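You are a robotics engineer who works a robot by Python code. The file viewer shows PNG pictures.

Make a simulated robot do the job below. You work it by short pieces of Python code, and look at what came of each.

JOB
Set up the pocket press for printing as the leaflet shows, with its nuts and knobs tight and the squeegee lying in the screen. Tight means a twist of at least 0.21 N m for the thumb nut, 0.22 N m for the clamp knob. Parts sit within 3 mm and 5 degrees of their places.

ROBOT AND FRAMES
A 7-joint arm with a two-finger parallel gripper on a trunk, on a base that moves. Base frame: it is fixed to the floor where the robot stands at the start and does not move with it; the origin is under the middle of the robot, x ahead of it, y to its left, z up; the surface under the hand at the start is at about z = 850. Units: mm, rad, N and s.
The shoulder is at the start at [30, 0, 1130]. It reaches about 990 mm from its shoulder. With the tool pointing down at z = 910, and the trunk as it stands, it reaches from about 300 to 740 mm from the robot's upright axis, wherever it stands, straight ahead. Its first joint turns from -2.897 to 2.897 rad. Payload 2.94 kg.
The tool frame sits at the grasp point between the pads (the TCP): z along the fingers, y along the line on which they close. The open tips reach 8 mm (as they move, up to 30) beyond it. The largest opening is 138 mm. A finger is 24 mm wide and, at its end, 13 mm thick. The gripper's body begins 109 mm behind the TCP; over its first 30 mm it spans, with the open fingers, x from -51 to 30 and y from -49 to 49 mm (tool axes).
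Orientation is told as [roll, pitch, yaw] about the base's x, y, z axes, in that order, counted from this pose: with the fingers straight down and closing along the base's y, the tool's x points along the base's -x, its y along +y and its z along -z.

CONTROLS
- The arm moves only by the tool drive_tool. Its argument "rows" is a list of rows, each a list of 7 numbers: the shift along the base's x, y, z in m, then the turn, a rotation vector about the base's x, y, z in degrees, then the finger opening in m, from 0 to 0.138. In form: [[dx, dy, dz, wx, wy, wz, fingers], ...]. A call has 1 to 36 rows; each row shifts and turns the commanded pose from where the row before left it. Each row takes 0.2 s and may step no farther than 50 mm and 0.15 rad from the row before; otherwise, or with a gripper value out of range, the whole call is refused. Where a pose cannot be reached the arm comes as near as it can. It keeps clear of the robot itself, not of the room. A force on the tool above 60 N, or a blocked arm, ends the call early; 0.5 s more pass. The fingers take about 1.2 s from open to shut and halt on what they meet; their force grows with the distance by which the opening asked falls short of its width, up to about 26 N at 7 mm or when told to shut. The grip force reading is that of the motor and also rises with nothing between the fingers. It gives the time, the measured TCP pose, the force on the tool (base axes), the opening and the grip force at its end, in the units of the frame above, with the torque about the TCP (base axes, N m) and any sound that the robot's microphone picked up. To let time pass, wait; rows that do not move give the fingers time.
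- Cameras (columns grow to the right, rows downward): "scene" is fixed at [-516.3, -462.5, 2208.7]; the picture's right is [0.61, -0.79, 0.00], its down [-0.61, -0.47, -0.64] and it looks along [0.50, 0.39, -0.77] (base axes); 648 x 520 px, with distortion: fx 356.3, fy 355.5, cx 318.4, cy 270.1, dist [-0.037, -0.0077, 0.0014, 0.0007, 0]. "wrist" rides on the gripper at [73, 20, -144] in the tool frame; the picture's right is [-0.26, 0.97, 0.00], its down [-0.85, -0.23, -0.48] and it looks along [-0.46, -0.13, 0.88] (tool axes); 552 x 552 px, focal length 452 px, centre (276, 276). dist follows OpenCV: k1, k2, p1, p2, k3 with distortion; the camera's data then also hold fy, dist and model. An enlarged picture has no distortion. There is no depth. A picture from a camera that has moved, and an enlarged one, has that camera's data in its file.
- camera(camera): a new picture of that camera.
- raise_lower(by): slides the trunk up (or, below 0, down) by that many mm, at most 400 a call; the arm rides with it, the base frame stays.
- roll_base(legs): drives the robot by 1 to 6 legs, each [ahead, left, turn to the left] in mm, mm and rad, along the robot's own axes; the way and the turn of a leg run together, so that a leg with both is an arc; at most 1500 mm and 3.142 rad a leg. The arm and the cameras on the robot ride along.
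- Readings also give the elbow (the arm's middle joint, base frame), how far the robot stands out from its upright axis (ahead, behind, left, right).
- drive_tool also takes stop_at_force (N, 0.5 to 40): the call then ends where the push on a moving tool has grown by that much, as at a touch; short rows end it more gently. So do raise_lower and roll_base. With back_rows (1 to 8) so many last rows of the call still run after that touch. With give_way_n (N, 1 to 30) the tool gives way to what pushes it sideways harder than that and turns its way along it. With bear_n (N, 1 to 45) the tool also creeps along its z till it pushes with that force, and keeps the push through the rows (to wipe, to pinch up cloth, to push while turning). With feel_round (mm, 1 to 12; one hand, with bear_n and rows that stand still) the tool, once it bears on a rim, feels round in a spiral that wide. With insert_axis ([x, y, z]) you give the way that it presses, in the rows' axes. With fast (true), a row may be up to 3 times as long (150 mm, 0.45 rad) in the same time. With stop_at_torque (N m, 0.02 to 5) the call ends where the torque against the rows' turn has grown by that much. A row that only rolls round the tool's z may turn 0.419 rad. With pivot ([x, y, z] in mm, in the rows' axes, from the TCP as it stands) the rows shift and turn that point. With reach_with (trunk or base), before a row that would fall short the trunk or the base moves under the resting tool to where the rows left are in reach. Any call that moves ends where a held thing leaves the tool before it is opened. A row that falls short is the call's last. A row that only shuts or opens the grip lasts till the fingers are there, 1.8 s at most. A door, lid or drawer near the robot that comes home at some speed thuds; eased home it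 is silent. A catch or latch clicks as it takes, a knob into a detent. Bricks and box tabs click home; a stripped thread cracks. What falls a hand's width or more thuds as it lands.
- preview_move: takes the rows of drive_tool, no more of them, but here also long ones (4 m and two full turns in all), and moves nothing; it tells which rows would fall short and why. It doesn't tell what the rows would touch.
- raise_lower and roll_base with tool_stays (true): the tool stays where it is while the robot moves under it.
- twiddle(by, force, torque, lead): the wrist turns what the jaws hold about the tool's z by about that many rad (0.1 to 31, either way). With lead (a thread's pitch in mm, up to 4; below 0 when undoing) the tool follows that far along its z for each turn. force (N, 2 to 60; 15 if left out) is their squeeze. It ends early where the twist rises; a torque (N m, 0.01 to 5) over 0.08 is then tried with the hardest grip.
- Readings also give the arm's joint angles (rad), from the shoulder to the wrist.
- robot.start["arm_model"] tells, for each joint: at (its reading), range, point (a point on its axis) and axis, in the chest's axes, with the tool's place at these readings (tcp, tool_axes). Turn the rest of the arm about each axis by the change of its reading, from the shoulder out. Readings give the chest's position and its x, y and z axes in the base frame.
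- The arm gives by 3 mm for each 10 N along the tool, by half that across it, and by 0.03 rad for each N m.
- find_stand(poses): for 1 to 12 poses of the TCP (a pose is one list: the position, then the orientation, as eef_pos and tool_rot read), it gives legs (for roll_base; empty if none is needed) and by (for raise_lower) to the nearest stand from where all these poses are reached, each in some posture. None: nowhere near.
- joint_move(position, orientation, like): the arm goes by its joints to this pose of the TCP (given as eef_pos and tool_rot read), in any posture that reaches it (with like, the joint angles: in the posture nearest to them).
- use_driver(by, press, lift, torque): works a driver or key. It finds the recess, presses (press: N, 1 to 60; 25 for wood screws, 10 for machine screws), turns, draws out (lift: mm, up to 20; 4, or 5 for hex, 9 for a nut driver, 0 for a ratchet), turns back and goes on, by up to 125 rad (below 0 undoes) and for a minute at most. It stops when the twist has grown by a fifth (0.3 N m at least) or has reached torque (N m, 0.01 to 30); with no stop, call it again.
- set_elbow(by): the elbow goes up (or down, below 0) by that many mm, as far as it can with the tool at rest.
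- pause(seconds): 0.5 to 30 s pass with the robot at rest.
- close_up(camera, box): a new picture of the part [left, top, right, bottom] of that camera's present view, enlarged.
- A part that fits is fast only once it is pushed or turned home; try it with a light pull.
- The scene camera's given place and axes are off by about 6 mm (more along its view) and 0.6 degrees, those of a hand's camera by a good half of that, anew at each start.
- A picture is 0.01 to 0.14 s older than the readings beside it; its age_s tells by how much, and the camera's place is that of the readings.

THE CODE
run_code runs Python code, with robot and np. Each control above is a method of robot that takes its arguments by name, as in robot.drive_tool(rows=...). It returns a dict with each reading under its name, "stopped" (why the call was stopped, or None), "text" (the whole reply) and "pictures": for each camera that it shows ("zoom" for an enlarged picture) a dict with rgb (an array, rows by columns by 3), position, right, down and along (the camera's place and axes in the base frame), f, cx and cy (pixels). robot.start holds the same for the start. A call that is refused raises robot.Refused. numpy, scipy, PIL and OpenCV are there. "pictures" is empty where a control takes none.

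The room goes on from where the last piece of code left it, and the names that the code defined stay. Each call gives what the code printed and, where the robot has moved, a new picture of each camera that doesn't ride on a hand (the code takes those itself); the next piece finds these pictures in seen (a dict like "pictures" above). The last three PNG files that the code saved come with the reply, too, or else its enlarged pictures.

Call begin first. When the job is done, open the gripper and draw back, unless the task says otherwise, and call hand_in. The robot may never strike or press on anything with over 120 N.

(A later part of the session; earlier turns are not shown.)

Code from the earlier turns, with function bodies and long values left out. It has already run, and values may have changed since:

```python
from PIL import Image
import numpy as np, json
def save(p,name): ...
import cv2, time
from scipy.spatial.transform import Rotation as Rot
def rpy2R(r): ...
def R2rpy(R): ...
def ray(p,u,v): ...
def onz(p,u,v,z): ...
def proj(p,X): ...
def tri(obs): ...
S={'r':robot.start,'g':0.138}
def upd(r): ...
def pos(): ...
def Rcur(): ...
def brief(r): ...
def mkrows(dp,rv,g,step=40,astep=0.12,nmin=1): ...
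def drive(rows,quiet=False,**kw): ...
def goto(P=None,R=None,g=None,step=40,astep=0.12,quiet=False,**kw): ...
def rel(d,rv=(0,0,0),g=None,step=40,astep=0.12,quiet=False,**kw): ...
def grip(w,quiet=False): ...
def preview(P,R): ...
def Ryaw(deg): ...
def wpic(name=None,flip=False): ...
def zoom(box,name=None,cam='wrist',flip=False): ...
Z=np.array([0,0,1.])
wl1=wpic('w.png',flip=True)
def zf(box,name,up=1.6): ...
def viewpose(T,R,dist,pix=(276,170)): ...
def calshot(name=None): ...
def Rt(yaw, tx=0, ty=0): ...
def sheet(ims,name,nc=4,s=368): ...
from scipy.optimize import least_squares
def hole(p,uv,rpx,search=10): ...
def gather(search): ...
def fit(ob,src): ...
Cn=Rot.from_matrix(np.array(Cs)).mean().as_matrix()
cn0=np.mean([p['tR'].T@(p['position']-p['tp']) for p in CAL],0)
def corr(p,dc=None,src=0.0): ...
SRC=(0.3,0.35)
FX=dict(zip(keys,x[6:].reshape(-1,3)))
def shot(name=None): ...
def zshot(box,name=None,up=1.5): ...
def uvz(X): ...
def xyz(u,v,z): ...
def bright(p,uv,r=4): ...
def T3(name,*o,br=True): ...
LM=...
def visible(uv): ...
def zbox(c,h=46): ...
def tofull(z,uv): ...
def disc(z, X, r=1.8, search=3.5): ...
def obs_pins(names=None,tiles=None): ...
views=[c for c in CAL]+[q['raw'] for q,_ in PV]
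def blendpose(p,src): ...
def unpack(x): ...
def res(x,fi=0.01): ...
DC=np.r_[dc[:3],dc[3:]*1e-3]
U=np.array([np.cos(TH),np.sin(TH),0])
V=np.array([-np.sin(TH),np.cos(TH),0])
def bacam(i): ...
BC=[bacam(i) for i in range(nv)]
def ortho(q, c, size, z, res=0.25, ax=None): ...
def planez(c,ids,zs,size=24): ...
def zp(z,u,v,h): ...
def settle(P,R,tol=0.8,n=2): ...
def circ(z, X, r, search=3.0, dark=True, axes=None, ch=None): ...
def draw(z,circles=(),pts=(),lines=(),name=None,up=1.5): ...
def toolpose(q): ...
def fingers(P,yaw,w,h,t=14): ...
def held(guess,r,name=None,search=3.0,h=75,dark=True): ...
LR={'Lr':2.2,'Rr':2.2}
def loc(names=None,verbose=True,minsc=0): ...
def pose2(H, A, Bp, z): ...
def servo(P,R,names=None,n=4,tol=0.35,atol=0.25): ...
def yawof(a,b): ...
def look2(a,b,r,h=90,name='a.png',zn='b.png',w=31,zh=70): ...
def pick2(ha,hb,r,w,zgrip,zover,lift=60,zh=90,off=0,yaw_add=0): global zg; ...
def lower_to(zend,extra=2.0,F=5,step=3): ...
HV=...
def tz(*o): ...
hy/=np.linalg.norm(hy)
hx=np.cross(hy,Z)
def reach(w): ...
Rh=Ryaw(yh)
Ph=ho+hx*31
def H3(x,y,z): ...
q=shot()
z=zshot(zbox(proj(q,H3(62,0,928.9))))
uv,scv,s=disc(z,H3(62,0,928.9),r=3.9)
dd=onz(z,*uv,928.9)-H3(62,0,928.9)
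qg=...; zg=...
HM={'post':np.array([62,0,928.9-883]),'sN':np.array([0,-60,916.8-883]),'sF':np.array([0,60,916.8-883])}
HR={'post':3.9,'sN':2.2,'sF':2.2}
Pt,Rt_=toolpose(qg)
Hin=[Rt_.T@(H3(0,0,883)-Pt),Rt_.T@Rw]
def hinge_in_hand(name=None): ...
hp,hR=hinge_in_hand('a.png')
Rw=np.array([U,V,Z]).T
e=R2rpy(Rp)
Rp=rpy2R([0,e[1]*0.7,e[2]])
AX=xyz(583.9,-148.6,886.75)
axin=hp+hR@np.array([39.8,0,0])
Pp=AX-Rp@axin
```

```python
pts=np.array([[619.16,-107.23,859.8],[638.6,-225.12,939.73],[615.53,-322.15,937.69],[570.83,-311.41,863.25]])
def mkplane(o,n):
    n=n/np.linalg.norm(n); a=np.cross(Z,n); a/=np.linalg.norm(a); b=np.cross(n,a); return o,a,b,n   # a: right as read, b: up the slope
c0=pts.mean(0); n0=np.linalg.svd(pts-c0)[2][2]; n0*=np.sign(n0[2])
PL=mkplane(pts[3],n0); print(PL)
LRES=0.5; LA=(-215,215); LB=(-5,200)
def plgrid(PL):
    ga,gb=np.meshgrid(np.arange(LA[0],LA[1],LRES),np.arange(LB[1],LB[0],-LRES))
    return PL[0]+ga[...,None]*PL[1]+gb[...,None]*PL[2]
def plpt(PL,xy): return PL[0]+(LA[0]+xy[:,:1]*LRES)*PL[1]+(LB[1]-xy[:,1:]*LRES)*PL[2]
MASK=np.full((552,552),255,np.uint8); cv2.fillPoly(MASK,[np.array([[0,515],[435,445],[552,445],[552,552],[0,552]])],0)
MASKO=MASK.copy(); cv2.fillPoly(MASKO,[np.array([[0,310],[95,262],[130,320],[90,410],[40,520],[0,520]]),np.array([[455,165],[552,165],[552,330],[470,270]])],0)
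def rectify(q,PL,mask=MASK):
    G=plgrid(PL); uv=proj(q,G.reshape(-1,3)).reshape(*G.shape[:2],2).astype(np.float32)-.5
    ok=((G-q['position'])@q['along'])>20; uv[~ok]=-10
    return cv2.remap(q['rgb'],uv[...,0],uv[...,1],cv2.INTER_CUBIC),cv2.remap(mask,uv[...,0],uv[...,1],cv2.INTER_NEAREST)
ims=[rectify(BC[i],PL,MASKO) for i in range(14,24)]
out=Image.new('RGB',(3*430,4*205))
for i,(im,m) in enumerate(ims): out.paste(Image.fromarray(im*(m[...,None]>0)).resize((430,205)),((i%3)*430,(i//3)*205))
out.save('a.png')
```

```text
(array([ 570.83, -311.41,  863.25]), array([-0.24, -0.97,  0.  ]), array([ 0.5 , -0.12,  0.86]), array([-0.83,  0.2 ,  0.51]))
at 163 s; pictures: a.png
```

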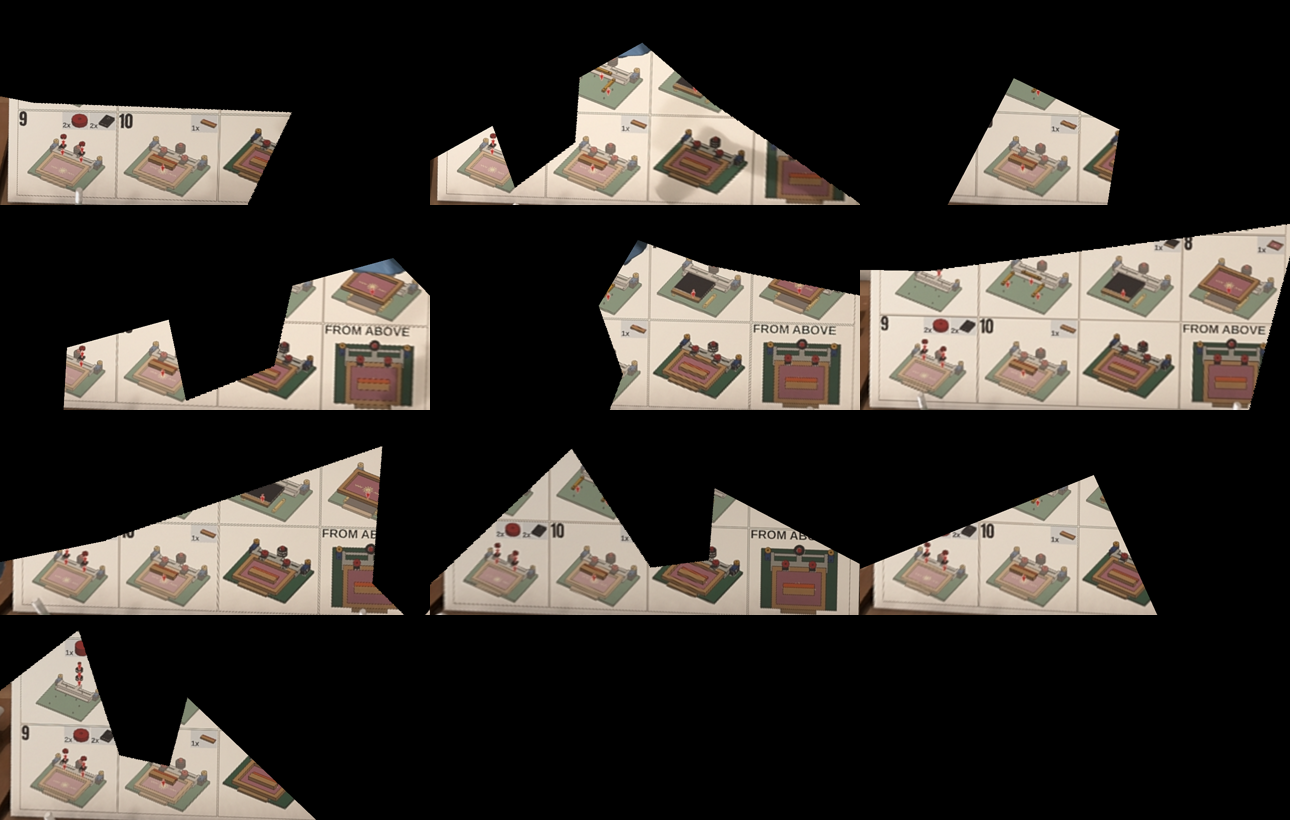

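```python
def gray(im): 
    g=np.log(cv2.cvtColor(im,cv2.COLOR_RGB2GRAY).astype(np.float32)+15); return cv2.GaussianBlur(g,(0,0),1.0)
def match(T,Tm,I,Im,corners,h=14,s=12,thr=0.85):
    out=[]
    for n,(x,y) in enumerate(corners):
        if y-h-s<0 or x-h-s<0 or y+h+s>=I.shape[0] or x+h+s>=I.shape[1]: continue
        if Im[y-h:y+h+1,x-h:x+h+1].min()==0: continue
        c=cv2.matchTemplate(I[y-h-s:y+h+s+1,x-h-s:x+h+s+1],T[y-h:y+h+1,x-h:x+h+1],cv2.TM_CCOEFF_NORMED)
        j,i=np.unravel_index(c.argmax(),c.shape)
        if c[j,i]<thr or i in(0,2*s) or j in(0,2*s): continue
        dx=(c[j,i-1]-c[j,i+1])/(2*(c[j,i-1]-2*c[j,i]+c[j,i+1])); dy=(c[j-1,i]-c[j+1,i])/(2*(c[j-1,i]-2*c[j,i]+c[j+1,i]))
        out.append((n,x+i-s+dx,y+j-s+dy))
    return np.array(out).reshape(-1,3)
def pert(q,x):
    C=Rot.from_rotvec(x[3:6]*1e-3).as_matrix()@np.array([q['right'],q['down'],q['along']]).T
    qq=dict(q); qq['position']=q['position']+x[:3]; qq['right'],qq['down'],qq['along']=C.T; return qq
def hitpl(q,uv,PL):
    d=q['along']+(uv[:,:1]-q['cx'])/q['f']*q['right']+(uv[:,1:]-q['cy'])/q['f']*q['down']
    return q['position']+d*(((PL[0]-q['position'])@PL[3])/(d@PL[3]))[:,None]
C=np.array([wl1['right'],wl1['down'],wl1['along']]).T; qT=dict(wl1); qT['position']=wl1['position']+C@DC[:3]; qT['right'],qT['down'],qT['along']=(C@Rot.from_rotvec(DC[3:]).as_matrix()).T
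for it in range(2):
    Ti,Tm=rectify(qT,PL,MASKO); TX=gray(Ti); Tm2=cv2.erode(Tm,np.ones((33,33),np.uint8)); Tm2[-45:]=0; Tm2[:,:45]=0; Tm2[:,-30:]=0
    COR=cv2.goodFeaturesToTrack(TX,400,0.02,10,mask=Tm2,blockSize=9)[:,0].astype(int)
    uvT=proj(qT,plpt(PL,COR.astype(float))); ob2=[]
    for i in range(14,24):
        im,m=rectify(BC[i],PL,MASKO); M=match(TX,Tm,gray(im),m,COR,s=16)
        if len(M): ob2.append((i,M[:,0].astype(int),proj(BC[i],plpt(PL,M[:,1:]))))
    def mk(x): return mkplane(PL[0]+PL[3]*x[6],PL[3]+PL[1]*x[7]*1e-3+PL[2]*x[8]*1e-3)
    def rs(x):
        W=hitpl(pert(qT,x),uvT,mk(x)); return np.concatenate([(proj(BC[i],W[n])-uv).ravel() for i,n,uv in ob2]+[x[:6]/30])
    s=least_squares(rs,np.zeros(9),loss='soft_l1',f_scale=0.3); print(s.x,np.median(np.abs(s.fun)),[len(o[1]) for o in ob2])
    qT=pert(qT,s.x); PL=mk(s.x)
Ti,Tm=rectify(qT,PL,MASKO); TX=gray(Ti); COR=cv2.goodFeaturesToTrack(TX,400,0.02,10,mask=Tm2,blockSize=9)[:,0].astype(int); CW=plpt(PL,COR.astype(float))
print(PL)
def camfrom(q,pv,Rv):
    C=Rv@Cn; c=pv+Rv@cn0+C@DC[:3]; C=C@Rot.from_rotvec(DC[3:]).as_matrix()
    qq=dict(q); qq['position']=c; qq['right'],qq['down'],qq['along']=C.T; return qq
def loc(names=(),verbose=True,q=None):
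    q=q or shot(); Pt,Rt_=toolpose(q); o={}
    for k in names or ():
        c=proj(q,LM[k]); u,v=c
        if not(10<u<542 and 10<v<440): continue
        z=zshot(zbox(c)); uv,scv,s=disc(z,LM[k],r=LR.get(k,1.8),search=3)
        if scv>15: o[k]=(tofull(z,uv),scv)
    im,m=rectify(q,PL); M=match(TX,Tm,gray(im),m,COR,s=12,thr=0.88)
    W=CW[M[:,0].astype(int)]; uvs=proj(q,plpt(PL,M[:,1:])) if len(M) else np.zeros((0,2))
    sd=0.35*max(1,np.sqrt(len(M)/15))
    def cam(x):
        Rv=Rot.from_rotvec(x[3:]*1e-3).as_matrix()@Rt_; pv=Pt+x[:3]; return camfrom(q,pv,Rv),pv,Rv
    def rs(x):
        qq=cam(x)[0]
        return np.concatenate([(proj(qq,LM[k])-o[k][0])/0.2 for k in o]+([((proj(qq,W)-uvs)/sd).ravel()] if len(M) else [])+[x[:3]/0.8,x[3:]/1.5])
    s=least_squares(rs,np.zeros(6),loss='soft_l1',f_scale=1.0)
    qq,pv,Rv=cam(s.x)
    if verbose: print('  loc',s.x,'n',len(M),'res %.2f'%(np.median(np.linalg.norm(proj(qq,W)-uvs,axis=1)) if len(M) else 0),{k:(np.round(np.linalg.norm(proj(qq,LM[k])-o[k][0]),1).item(),int(o[k][1])) for k in o})
    return qq,pv,Rv
for i in [14,15,17,19,21]:
    qq,pv,Rv=loc(q=corr(views[i],None,SRC)); print(pv-toolpose(BC[i])[0])
qq,pv,Rv=loc(); print(pv,Pp,np.degrees(R2rpy(Rv)),np.degrees(R2rpy(Rp)))
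draw(qq,[(LM['Lf'],2)],name='a.png')
```

```text
[ -0.05  -0.61   0.18   0.37   0.57   1.26   0.23 -28.55 -12.6 ] 0.12026204206216562 [69, 68, 31, 80, 100, 196, 102, 95, 53, 61]
[ 0.02  0.07 -0.   -0.11  0.04 -0.13 -0.01 -0.04 -0.35] 0.11437538345927578 [67, 69, 31, 80, 97, 191, 105, 96, 54, 57]
(array([ 570.65, -311.37,  863.36]), array([-0.27, -0.96,  0.  ]), array([ 0.48, -0.13,  0.86]), array([-0.83,  0.23,  0.5 ]))
  loc [-0.16 -0.13 -0.56  0.18  0.34  0.13] n 74 res 0.10 {}
[ 0.18 -0.15 -0.36]
  loc [ 0.04 -0.57  0.38  0.05  0.32 -1.1 ] n 72 res 0.13 {}
[ 0.09 -0.27 -0.1 ]
  loc [ 0.01  0.03  0.48 -0.13 -0.23  0.14] n 91 res 0.10 {}
[ 0.14 -0.11 -0.32]
  loc [-0.02  0.44  0.11  0.54 -0.19  0.31] n 200 res 0.06 {}
[-0.04 -0.06  0.69]
  loc [ 0.27 -0.9   0.32 -0.52  0.23  1.71] n 113 res 0.14 {}
[-0.07  0.07 -0.15]
  loc [ 0.23  0.34 -0.56 -0.56  0.16  1.52] n 65 res 0.18 {}
[ 514.08 -296.9   980.68] [ 514.11 -297.28  909.25] [-0.18  0.07 74.15] [ 0.    0.25 74.18]
at 163 s; pictures: a.png
```

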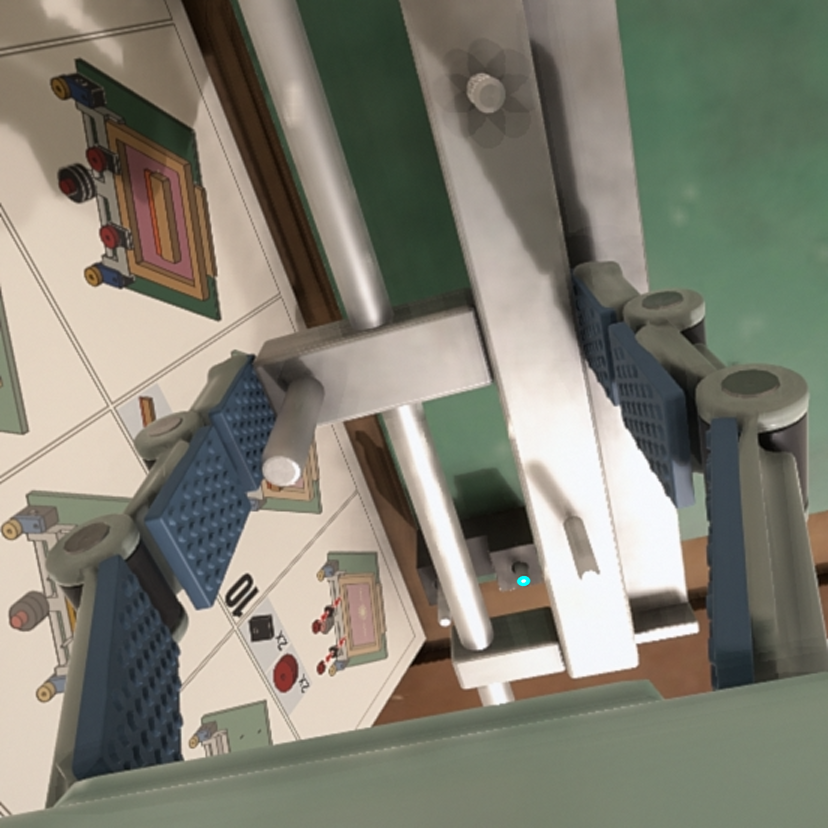

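```python
rel((0,0,-50),step=10,quiet=True)
qq,pv,Rv=servo(Pp+[0,0,21],Rp,(),n=3,tol=0.5)
zoom([385,255,485,345],'b.png',cam='scene')
e=lower_to(Pp[2],extra=3,F=7,step=2)
qq,pv,Rv=loc(); print(pv-Pp); save(qq,'a.png'); zoom([385,255,485,345],'c.png',cam='scene')
```

```text
loc [-0.17 -0.34  0.72 -0.28 -0.42  1.8 ] n 16 res 0.18 {}
err [-0.21 -2.47 -0.11] [-0.11  0.3   0.02]
  loc [ 0.15 -0.15  0.38  0.14 -0.22  1.91] n 20 res 0.23 {}
err [ 0.04  0.29 -0.36] [ 0.19  0.15 -0.01]
t=167.8 pos=[ 514.2 -298.   913.3] rot=[ 0.1  0.3 74.1] F=[ 0.2  1.3 -7. ] T=[0.05, -0.17, 0.0] w=85.9 gf=25.7
  STOPPED: stopped in row 12: the force on the tool changed by as much as was asked; the commanded pose now lies on the row's line, as far along as the tool got
  joints allow a turn about the tool's z of: [5.585, -1.745] | stopped in row 12: the force on the tool changed by as much as was asked; the commanded pose now lies on the row's line, as far along as the tool got
height over seat 4.0512391424905445
  loc [-0.35  0.15 -0.41  0.59  0.07  0.27] n 11 res 0.20 {}
[-0.18 -0.52  3.8 ]
at 168 s; pictures: scene, b.png, a.png, c.png
```

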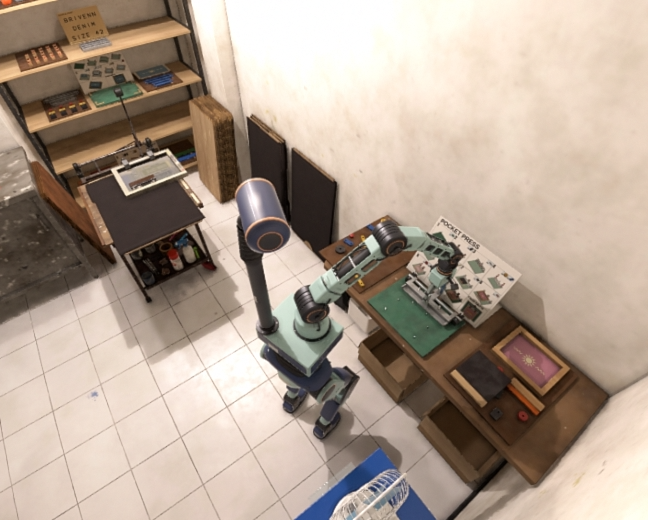

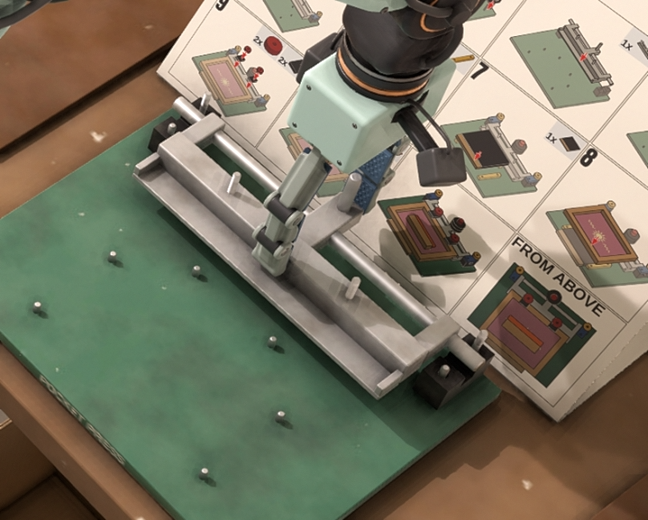

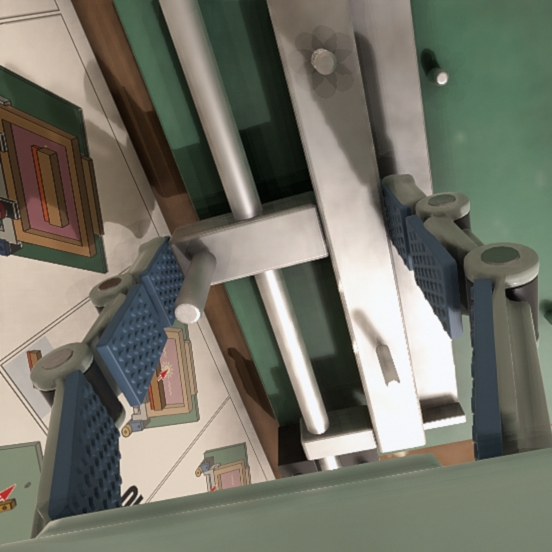

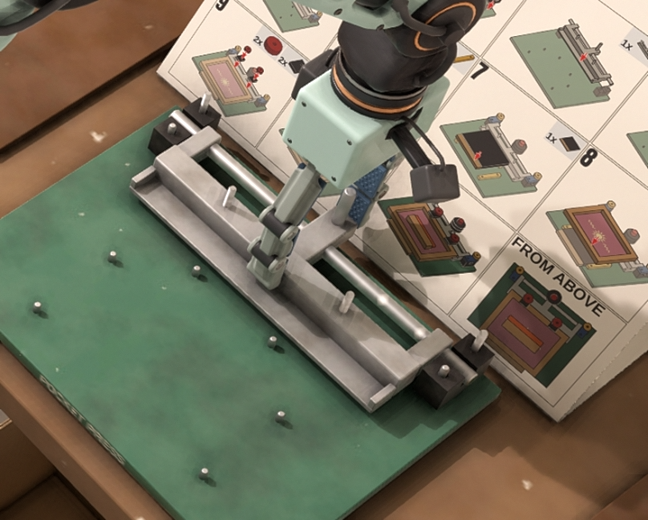

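```python
for i in range(3):
    r=rel((0,0,-1),quiet=True); r=upd(robot.pause(seconds=0.5)); brief(r)
    if r['wrist_force'][2]>-1.5: break
if r['wrist_force'][2]>-3:
    drive([[0,0,0,0,0,0,0.090]]*2+[[0,0,0,0,0,0,0.096]]*2); rel((0,0,70),step=15,quiet=True)
    goto(xyz(540,-200,1000),Ryaw(100),quiet=True)
    qq,pv,Rv=loc(); save(qq,'a.png')
    zoom([435,300,480,336],'b.png',cam='scene')
```

```text
t=168.5 pos=[ 513.9 -298.   913.4] rot=[-0.2  0.2 74.2] F=[ 2.4  0.6 -6.2] T=[-0.02, -0.22, -0.06] w=85.9 gf=25.5
  mean force: [1.99, 0.62, -5.9]
t=169.3 pos=[ 514.  -298.   913.3] rot=[-0.1  0.2 74.2] F=[ 2.4  1.  -3.5] T=[0.05, -0.12, -0.02] w=85.9 gf=25.2
  mean force: [1.67, 1.75, -2.97]
t=170.1 pos=[ 513.9 -298.   913.4] rot=[-0.2  0.2 74.2] F=[ 3.1 -0.3 -1.2] T=[0.09, -0.17, -0.04] w=85.9 gf=25.9
  mean force: [2.71, 0.65, -1.43]
t=172.3 pos=[ 513.8 -297.6  913.7] rot=[-0.1  0.4 74.1] F=[0.7 0.4 0. ] T=[-0.01, -0.03, -0.02] w=95.6 gf=0.0
  mean force: [-0.09, 0.19, -0.95] | joints allow a turn about the tool's z of: [5.585, -1.745]
  loc [-0.25 -0.58  0.07 -0.02 -0.19 -0.03] n 48 res 0.15 {}
at 175 s; pictures: scene, a.png, b.png
```

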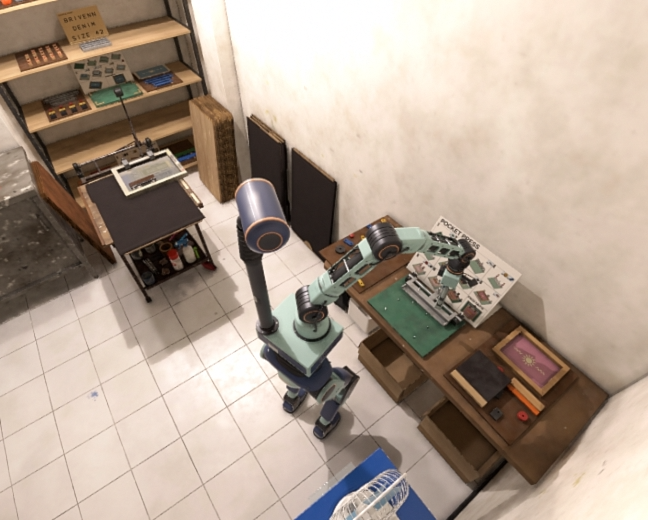

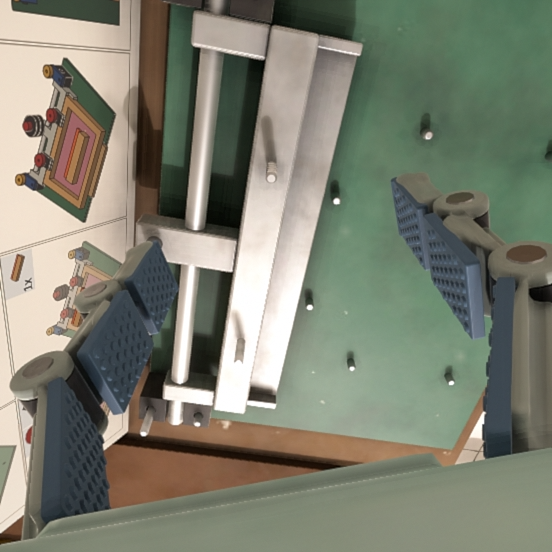

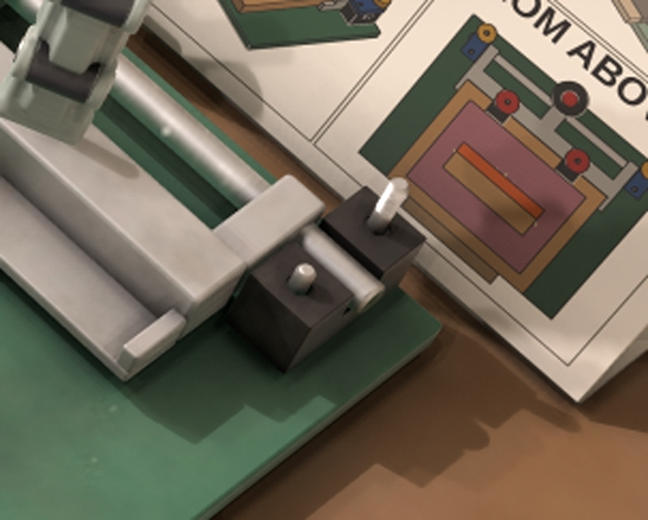

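```python
R=Rt(74.4,0,-28); P=viewpose(xyz(584,-300,885),R,260,(276,230)); print(uvz(P))
goto(P+[0,0,40],R,quiet=True); goto(P,R)
qq,pv,Rv=loc(); save(qq,'a.png')
def zq(qq,box,name=None,up=1.5):
    z=zshot(box); 
    for k in ['position','right','down','along']: z[k]=qq[k]
    z['up']=up
    if name: draw(z,name=name,up=up)
    return z
z=zq(qq,zbox(proj(qq,xyz(565,-295,885)),100),'b.png')
```

```text
[ 577.48 -365.77  957.99]
t=177.7 pos=[ 456.9 -473.6  996.3] rot=[ -1.  -22.5  79.6] F=[ 0.3 -0.5 -0.4] T=[0.01, -0.01, -0.03] w=95.6 gf=0.1
  out of reach, approached as far as the arm can: row 1 (row 1: the arm is stretched; short by 24.0 mm and 0.07 rad) | joints allow a turn about the tool's z of: [5.236, -0.698]
  loc [ 1.08 -0.23 -0.12  0.37  0.77  0.34] n 143 res 0.18 {}
at 178 s; pictures: scene, a.png, b.png
```

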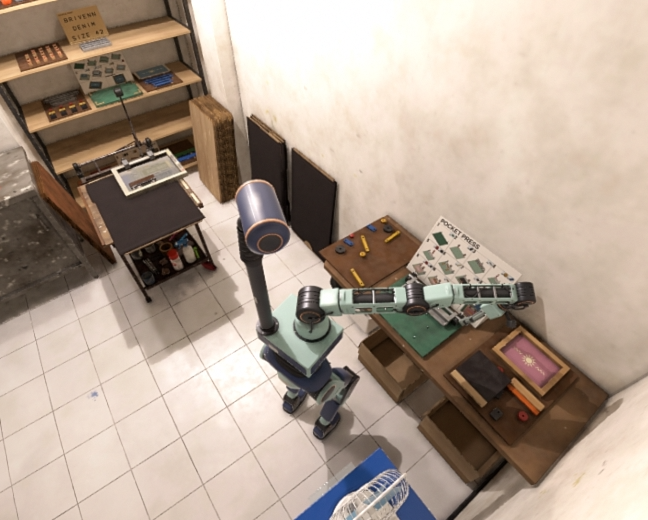

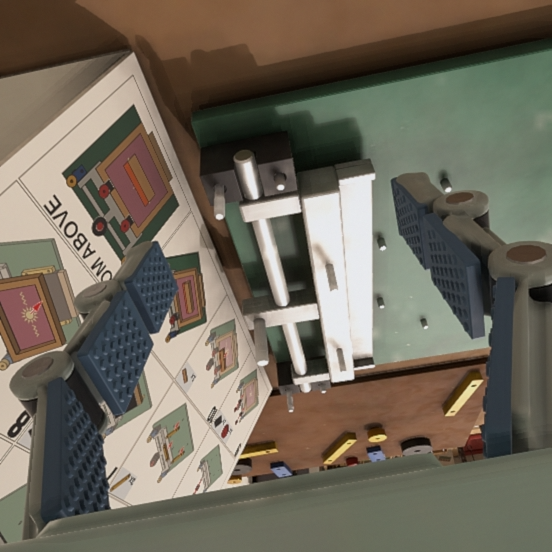

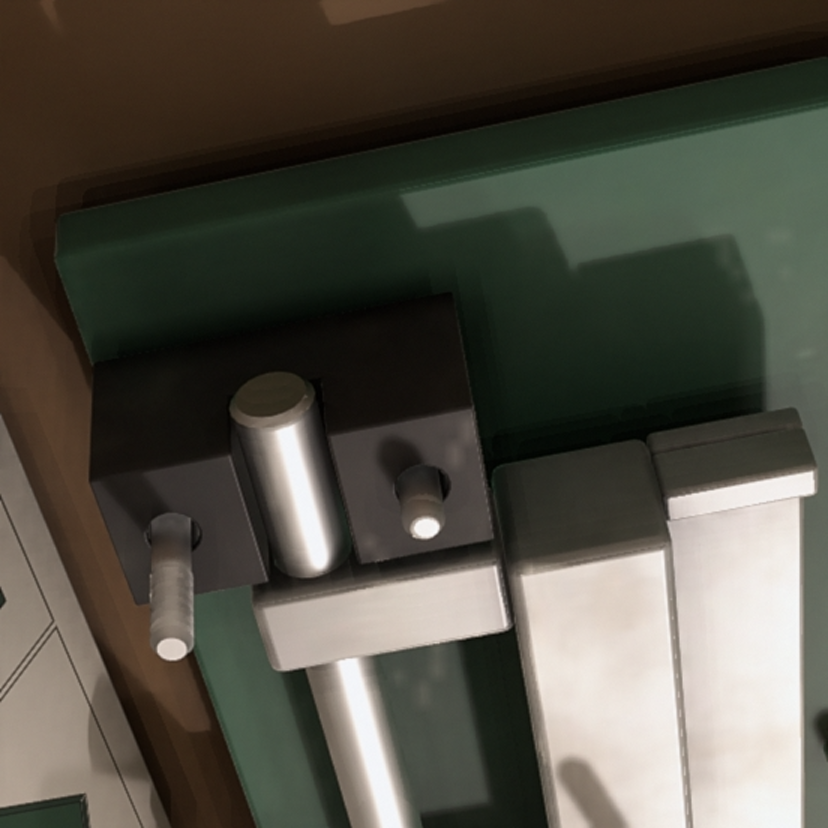

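```python
def onpl(z,u,v,n,d):
    o,dd=ray(z,u/z['up'],v/z['up']); return o+dd*(d-o@n)/(dd@n)
for nm,uv in dict(axle=(273,399),blkTopF=(472,407),blkTopR=(91,481),blkBotF=(453,293),slotF=(321,380),slotFtop=(329,434)).items():
    print(nm,uvz(onpl(z,*uv,V,-303.6 if nm=='axle' else -301)))
for nm,uv in dict(barTopF=(668,545),barTopB=(520,573),barBotF=(643,441),barBotB=(497,468),ledgeBotF=(797,409),ledgeTopF=(801,423),cheekTopF=(816,472),armTopB=(255,597),armTopF=(499,559)).items():
    print(nm,uvz(onpl(z,*uv,V,-274.6)))
goto(xyz(500,-280,1020),Ryaw(60),quiet=True); goto(xyz(540,-150,1020),Ryaw(0),g=138)
qq,pv,Rv=loc(['pBl','pBr']); save(qq,'a.png')
```

```text
axle [ 583.51 -303.6   887.14]
blkTopF [ 556.66 -301.    893.96]
blkTopR [ 610.14 -301.    893.94]
blkBotF [ 556.49 -301.    866.63]
slotF [ 576.92 -301.    881.24]
slotFtop [ 576.52 -301.    893.78]
barTopF [ 532.27 -274.6   898.98]
barTopB [ 553.91 -274.6   899.05]
barBotF [ 531.89 -274.6   874.77]
barBotB [ 554.42 -274.6   874.54]
ledgeBotF [ 508.25 -274.6   874.19]
ledgeTopF [ 508.39 -274.6   877.62]
cheekTopF [ 508.74 -274.6   889.28]
armTopB [ 593.11 -274.6   893.49]
armTopF [ 556.55 -274.6   895.21]
t=181.8 pos=[ 480.2 -288.5 1021.2] rot=[-0.1  0.2  0.1] F=[0.6 0.8 0.8] T=[0.0, 0.01, -0.02] w=137.5 gf=0.1
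  joints allow a turn about the tool's z of: [4.189, -3.142]
  loc [-0.13 -0.66  0.14 -1.21 -0.28  1.1 ] n 124 res 0.15 {'pBl': (0.7, 34), 'pBr': (0.3, 43)}
at 182 s; pictures: scene, a.png
```

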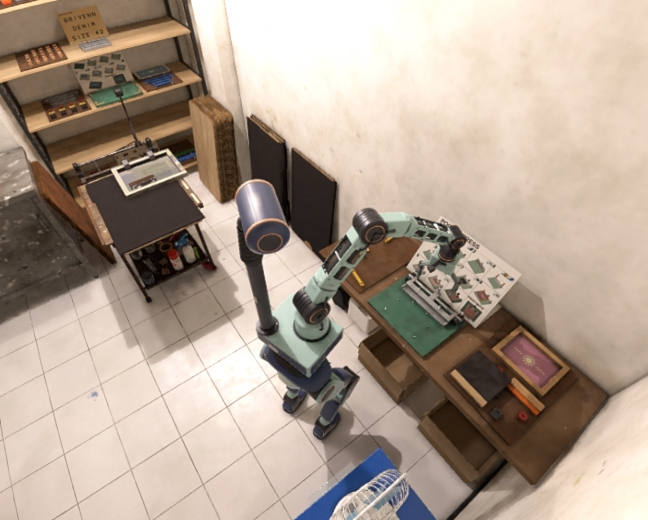

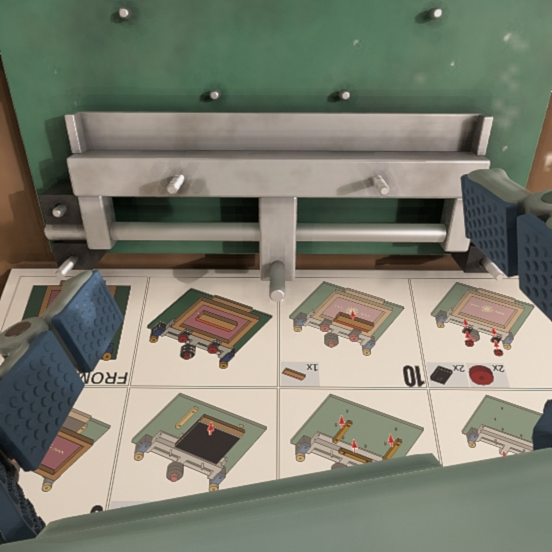

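```python
def findtop(qq,X,r,search=4,tiles=None):
    z=zq(qq,zbox(proj(qq,X))); uv,scv,s=disc(z,X,r=r,search=search)
    if tiles is not None:
        im=z['rgb'].copy(); cv2.circle(im,(int(uv[0]),int(uv[1])),3,(255,0,0),-1); tiles.append(im)
    return z,uv,scv
HG={'post':(xyz(606,-148.6,933.5),3.9),'sL':(xyz(544,-88.6,921.5),2.2),'sR':(xyz(544,-208.6,921.5),2.2)}
HO={k:[] for k in HG}; tl=[]
def hobs(qq):
    for k,(X_,r_) in HG.items():
        if not visible(proj(qq,X_)): continue
        z,uv,scv=findtop(qq,X_,r_,tiles=tl); HO[k].append((z,*uv)); print(k,uvz(onz(z,*uv,X_[2])),scv)
hobs(qq)
goto(xyz(575,-100,1020),Ryaw(-100),quiet=True); qq,pv,Rv=loc(['pBl','pBr']); hobs(qq)
for k in HO:
    if len(HO[k])>1: X_,e=tri(HO[k]); print(k,uvz(X_),e)
sheet(tl,'c.png',nc=6,s=200)
a,b=FX['c1b'],FX['c1a']; c=(a+b)/2; y=yawof(a,b); print(y)
goto([560,60,1020],quiet=True); goto([c[0],c[1],960],Ryaw(y),g=31)
ha,hb,s=look2(a,b,3.8)
```

```text
post [ 607.08 -149.65  933.5 ] 36.25889
sL [544.55 -88.9  921.5 ] 55.624588
sR [ 544.22 -209.98  921.5 ] 46.928688
  loc [-0.59 -1.29 -0.05  1.8   1.06 -0.13] n 100 res 0.18 {'pBl': (0.2, 41), 'pBr': (0.1, 49)}
post [ 606.15 -150.55  933.5 ] 46.906418
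sL [543.63 -89.57 921.5 ] 42.954056
sR [ 543.17 -211.16  921.5 ] 51.463528
post [ 606.01 -149.64  935.25] [0.02 0.02]
sL [543.97 -89.22 923.1 ] [0.09 0.09]
sR [ 543.54 -209.45  923.73] [0.03 0.03]
-96.58057142921437
t=188.7 pos=[576.1 203.9 961.5] rot=[  0.2  -0.1 -96.9] F=[-0.6  0.  -0.8] T=[0.01, -0.05, 0.01] w=30.8 gf=0.1
  joints allow a turn about the tool's z of: [1.396, -5.585]
holes [578.93 221.95 869.03] [574.71 186.11 868.95] 0.34 0.34 moved [-0.42 -0.73  0.  ] [-0.5  -0.72  0.  ] 36.08834575032456
at 189 s; pictures: scene, c.png, b.png, a.png
```

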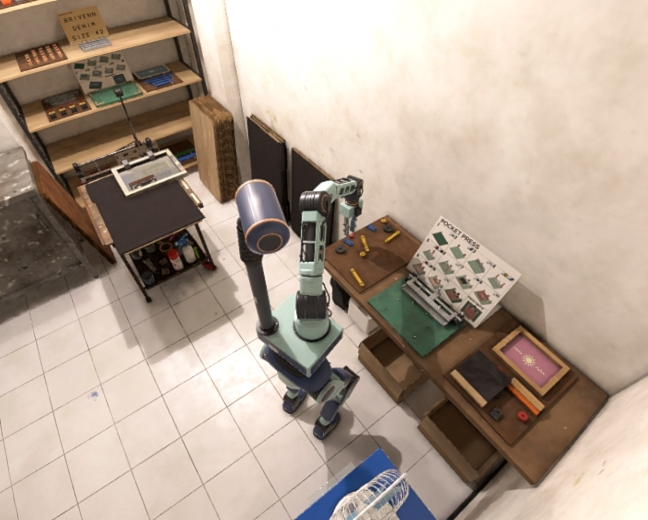

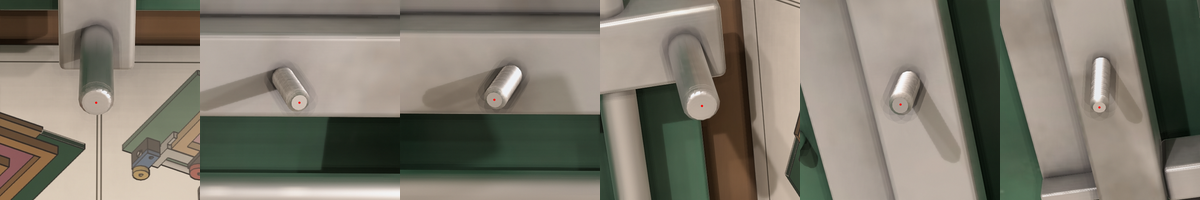

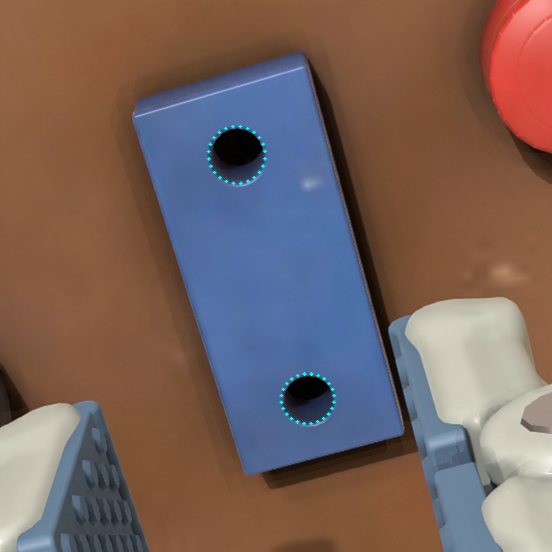

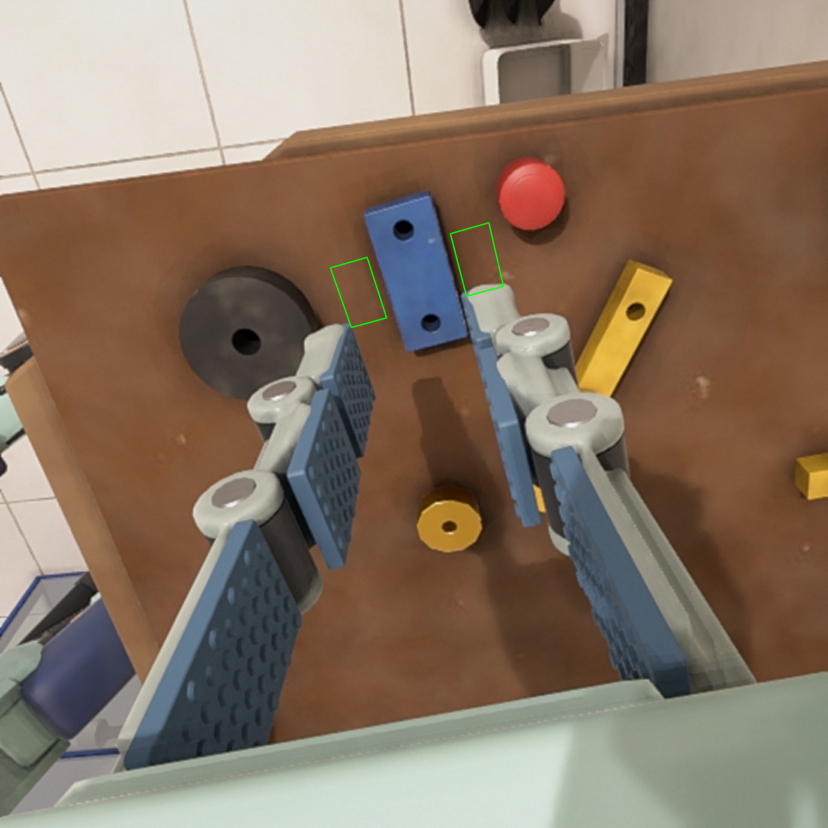

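```python
ZT=859.1
if pick2(ha,hb,3.8,31,891.5,915,lift=70):
    H=held([(18,0,zg-869),(-18,0,zg-869)],3.8,'a.png')
    P,R=pose2(H,LM['Rf'],LM['Rr'],917.4+(zg-ZT)+6); print(P,np.degrees(R2rpy(R)))
    goto(pos()+[0,0,45],quiet=True); goto([480,-120,1010],R,quiet=True); goto(P+[0,0,45],R,quiet=True); goto(P,R,step=15)
    qq,pv,Rv=servo(P,R,n=4,tol=0.4,atol=0.4)
    save(qq,'b.png')
```

```text
recheck [0.33 0.73 0.  ] [0.34 0.71 0.  ] 0.3416684 0.33316737
t=192.8 pos=[577.  203.4 892.6] rot=[  0.2   0.  -97.1] F=[ 0.  -0.5 -0.8] T=[0.0, 0.03, 0.02] w=24.0 gf=25.6
  mean force: [-0.1, -0.34, -0.05] | joints allow a turn about the tool's z of: [1.571, -5.585]
t=194.4 pos=[578.1 203.9 962.9] rot=[  0.2   0.  -97. ] F=[ 0.  -0.2 -0.6] T=[0.01, 0.01, -0.02] w=24.0 gf=25.3
  joints allow a turn about the tool's z of: [1.396, -5.585]
  held [19.04  0.31 23.6 ] 0.32
  held [-17.38   0.04  23.6 ] 0.32
[ 485.5  -435.68  956.9 ] [  0.     0.   -14.97]
t=201.3 pos=[ 484.7 -437.2  956. ] rot=[  0.2  -0.1 -15.4] F=[-0.2 -0.9 -0.5] T=[-0.03, -0.01, 0.02] w=24.0 gf=26.0
  joints allow a turn about the tool's z of: [4.014, -2.793]
  loc [-0.81 -0.48 -0.84  0.07  0.18 -0.2 ] n 52 res 0.15 {}
err [1.67 1.61 1.49] [-0.13  0.14  0.41]
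  loc [-0.74 -1.   -0.31 -0.27  0.16  0.04] n 53 res 0.19 {}
err [-0.04  0.15 -0.81] [ 0.27 -0.18 -0.06]
at 202 s; pictures: scene, a.png, b.png
```

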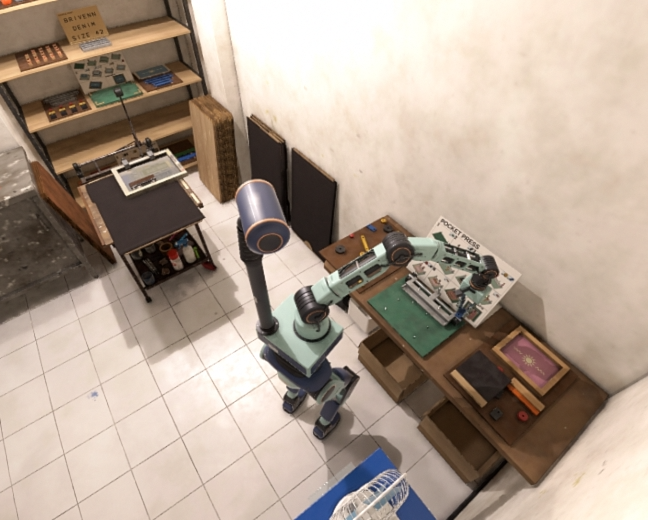

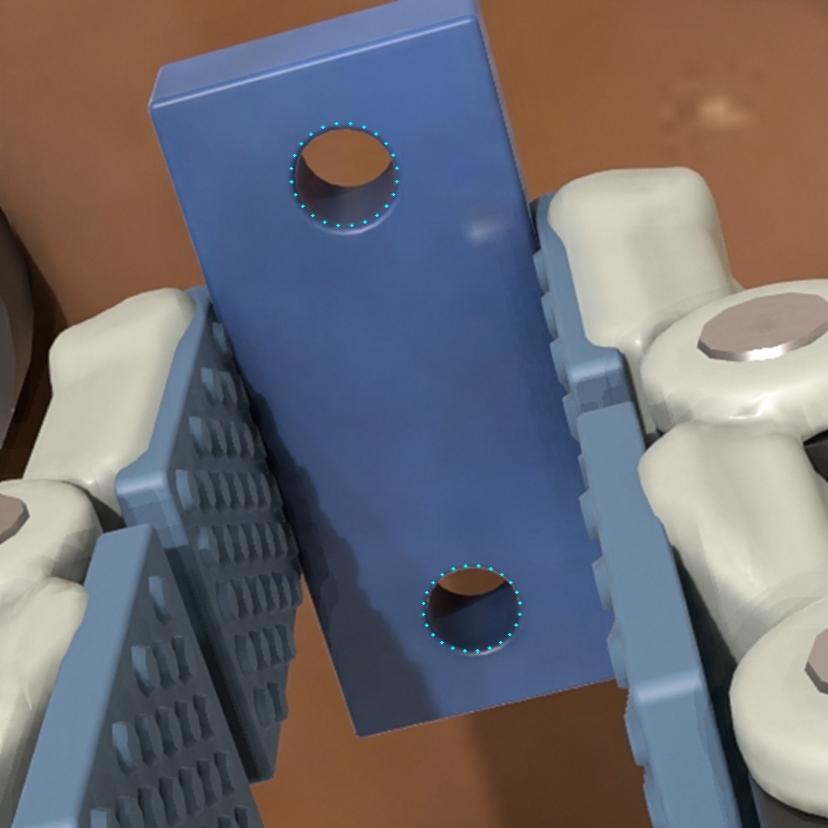

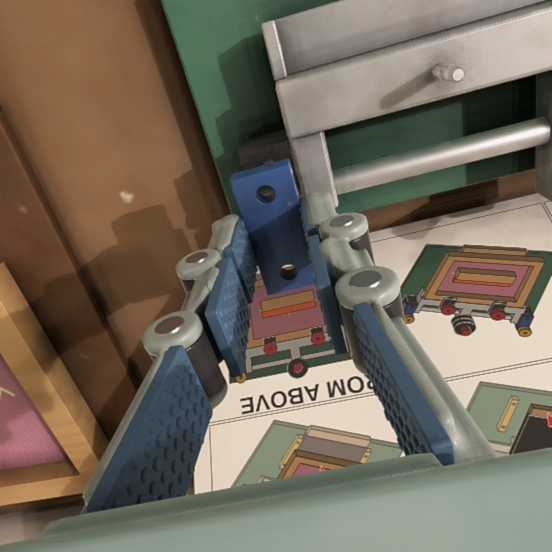

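```python
e=lower_to(894.75+zg-ZT,F=4,step=2.5)
shot('a.png')
if e<1.5:
    grip(32,True); rel((0,0,70),step=15,quiet=True); shot('b.png')
```

```text
t=205.4 pos=[ 487.2 -435.3  926.4] rot=[ -0.2   0.  -14.9] F=[-0.5 -0.9 -0.6] T=[0.01, 0.02, 0.0] w=24.0 gf=25.9
  STOPPED: stopped in row 13: the force on the tool changed by as much as was asked; the commanded pose now lies on the row's line, as far along as the tool got
  joints allow a turn about the tool's z of: [4.014, -2.793] | stopped in row 13: the force on the tool changed by as much as was asked; the commanded pose now lies on the row's line, as far along as the tool got
height over seat -1.849999999999909
at 207 s; pictures: scene, a.png, b.png
```

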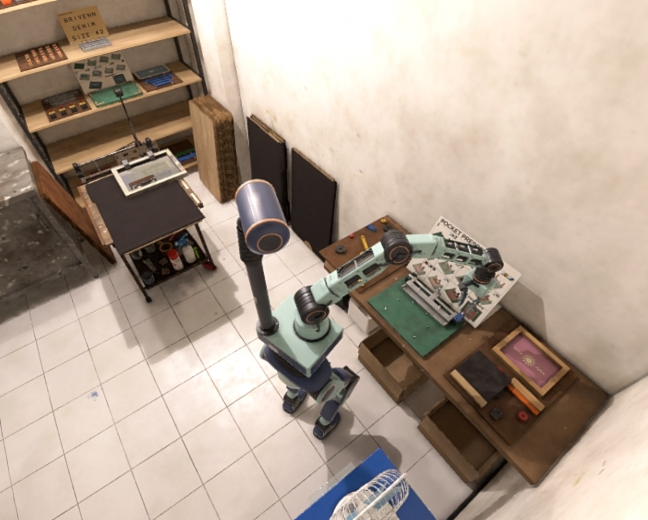

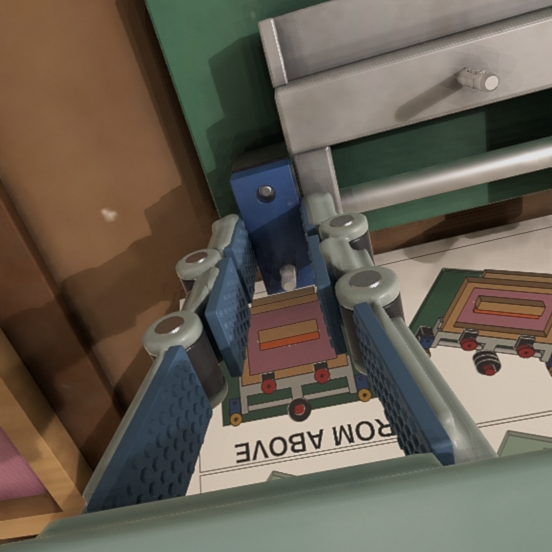

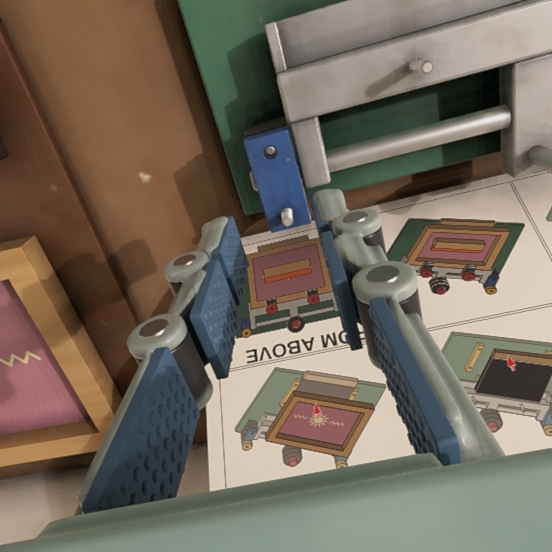

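```python
def roll_to(u,v,hd=0.0):
    x,y,h=S['r']['robot x, y, heading']; T_=xyz(u,v,0); d=T_[:2]-[x,y]
    a=np.cos(h)*d[0]+np.sin(h)*d[1]; l=-np.sin(h)*d[0]+np.cos(h)*d[1]
    r=upd(robot.roll_base(legs=[[float(a),float(l),0.0 if abs(hd-h)<0.03 else float(hd-h)]])); brief(r); x,y,h=r['robot x, y, heading']; print('base',uvz([x,y,0]),h); return r
goto(xyz(480,-100,1040),Ryaw(-15),quiet=True)
roll_to(22,105)
qq,pv,Rv=loc(['pBl','pBr','pLb']); save(qq,'c.png')
a,b=FX['c2b'],FX['c2a']; c=(a+b)/2; y=yawof(a,b); print(y)
preview([c[0],c[1],960],Ryaw(y))
```

```text
t=210.6 pos=[ 488.1 -130.7 1040.3] rot=[  0.   -0.1 -14.8] F=[-0.7  0.5 -0.2] T=[0.02, 0.0, 0.03] w=32.0 gf=0.1
base [ 23.7  107.01   0.  ] -0.0
  loc [ 0.27 -0.52  0.69 -0.54  0.32 -0.34] n 68 res 0.11 {'pBl': (0.1, 50), 'pBr': (0.2, 50), 'pLb': (0.1, 43)}
-99.00181154752762
every row is in reach
at 211 s; pictures: scene, c.png
```

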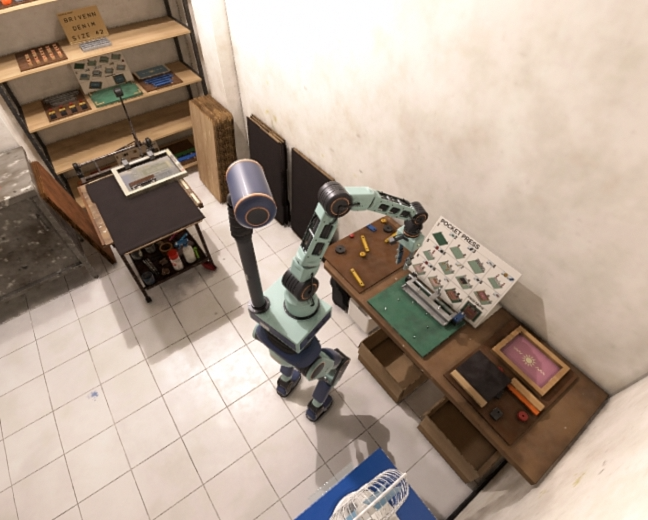

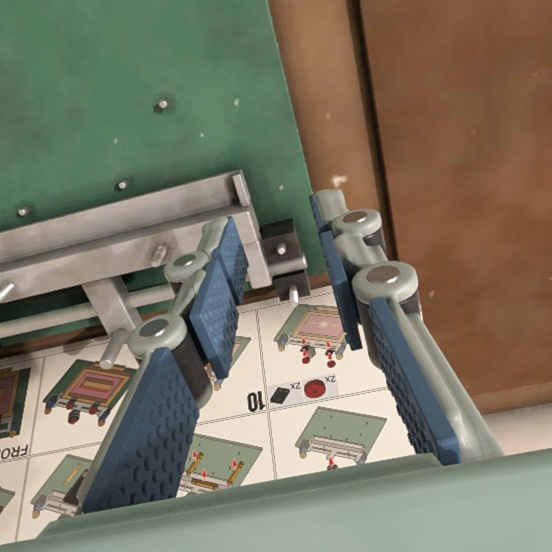

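```python
print([uvz(onz(BC[0],*uv,850.75)) for uv in [(145,423),(410,422)]],[uvz(onz(HV[0],*uv,850.75)) for uv in [(130,452),(430,462)]])
goto([620,80,1020],Ryaw(-60),quiet=True); goto([c[0],c[1],960],Ryaw(y))
ha,hb,s=look2(a,b,3.8)
```

```text
[array([822.24,  62.84, 850.75]), array([821.83, 399.65, 850.75])] [array([823.99,   7.58, 850.75]), array([821.84, 314.9 , 850.75])]
t=214.1 pos=[739.7 169.9 960. ] rot=[  0.2   0.2 -98.8] F=[-1.  -1.5 -0.3] T=[0.0, -0.01, 0.04] w=32.0 gf=0.1
  joints allow a turn about the tool's z of: [1.396, -5.061]
holes [742.83 188.45 869.32] [737.16 152.9  869.36] 0.34 0.34 moved [-0.54  0.86  0.  ] [-0.56  0.96  0.  ] 36.0009099160826
at 214 s; pictures: scene, b.png, a.png
```

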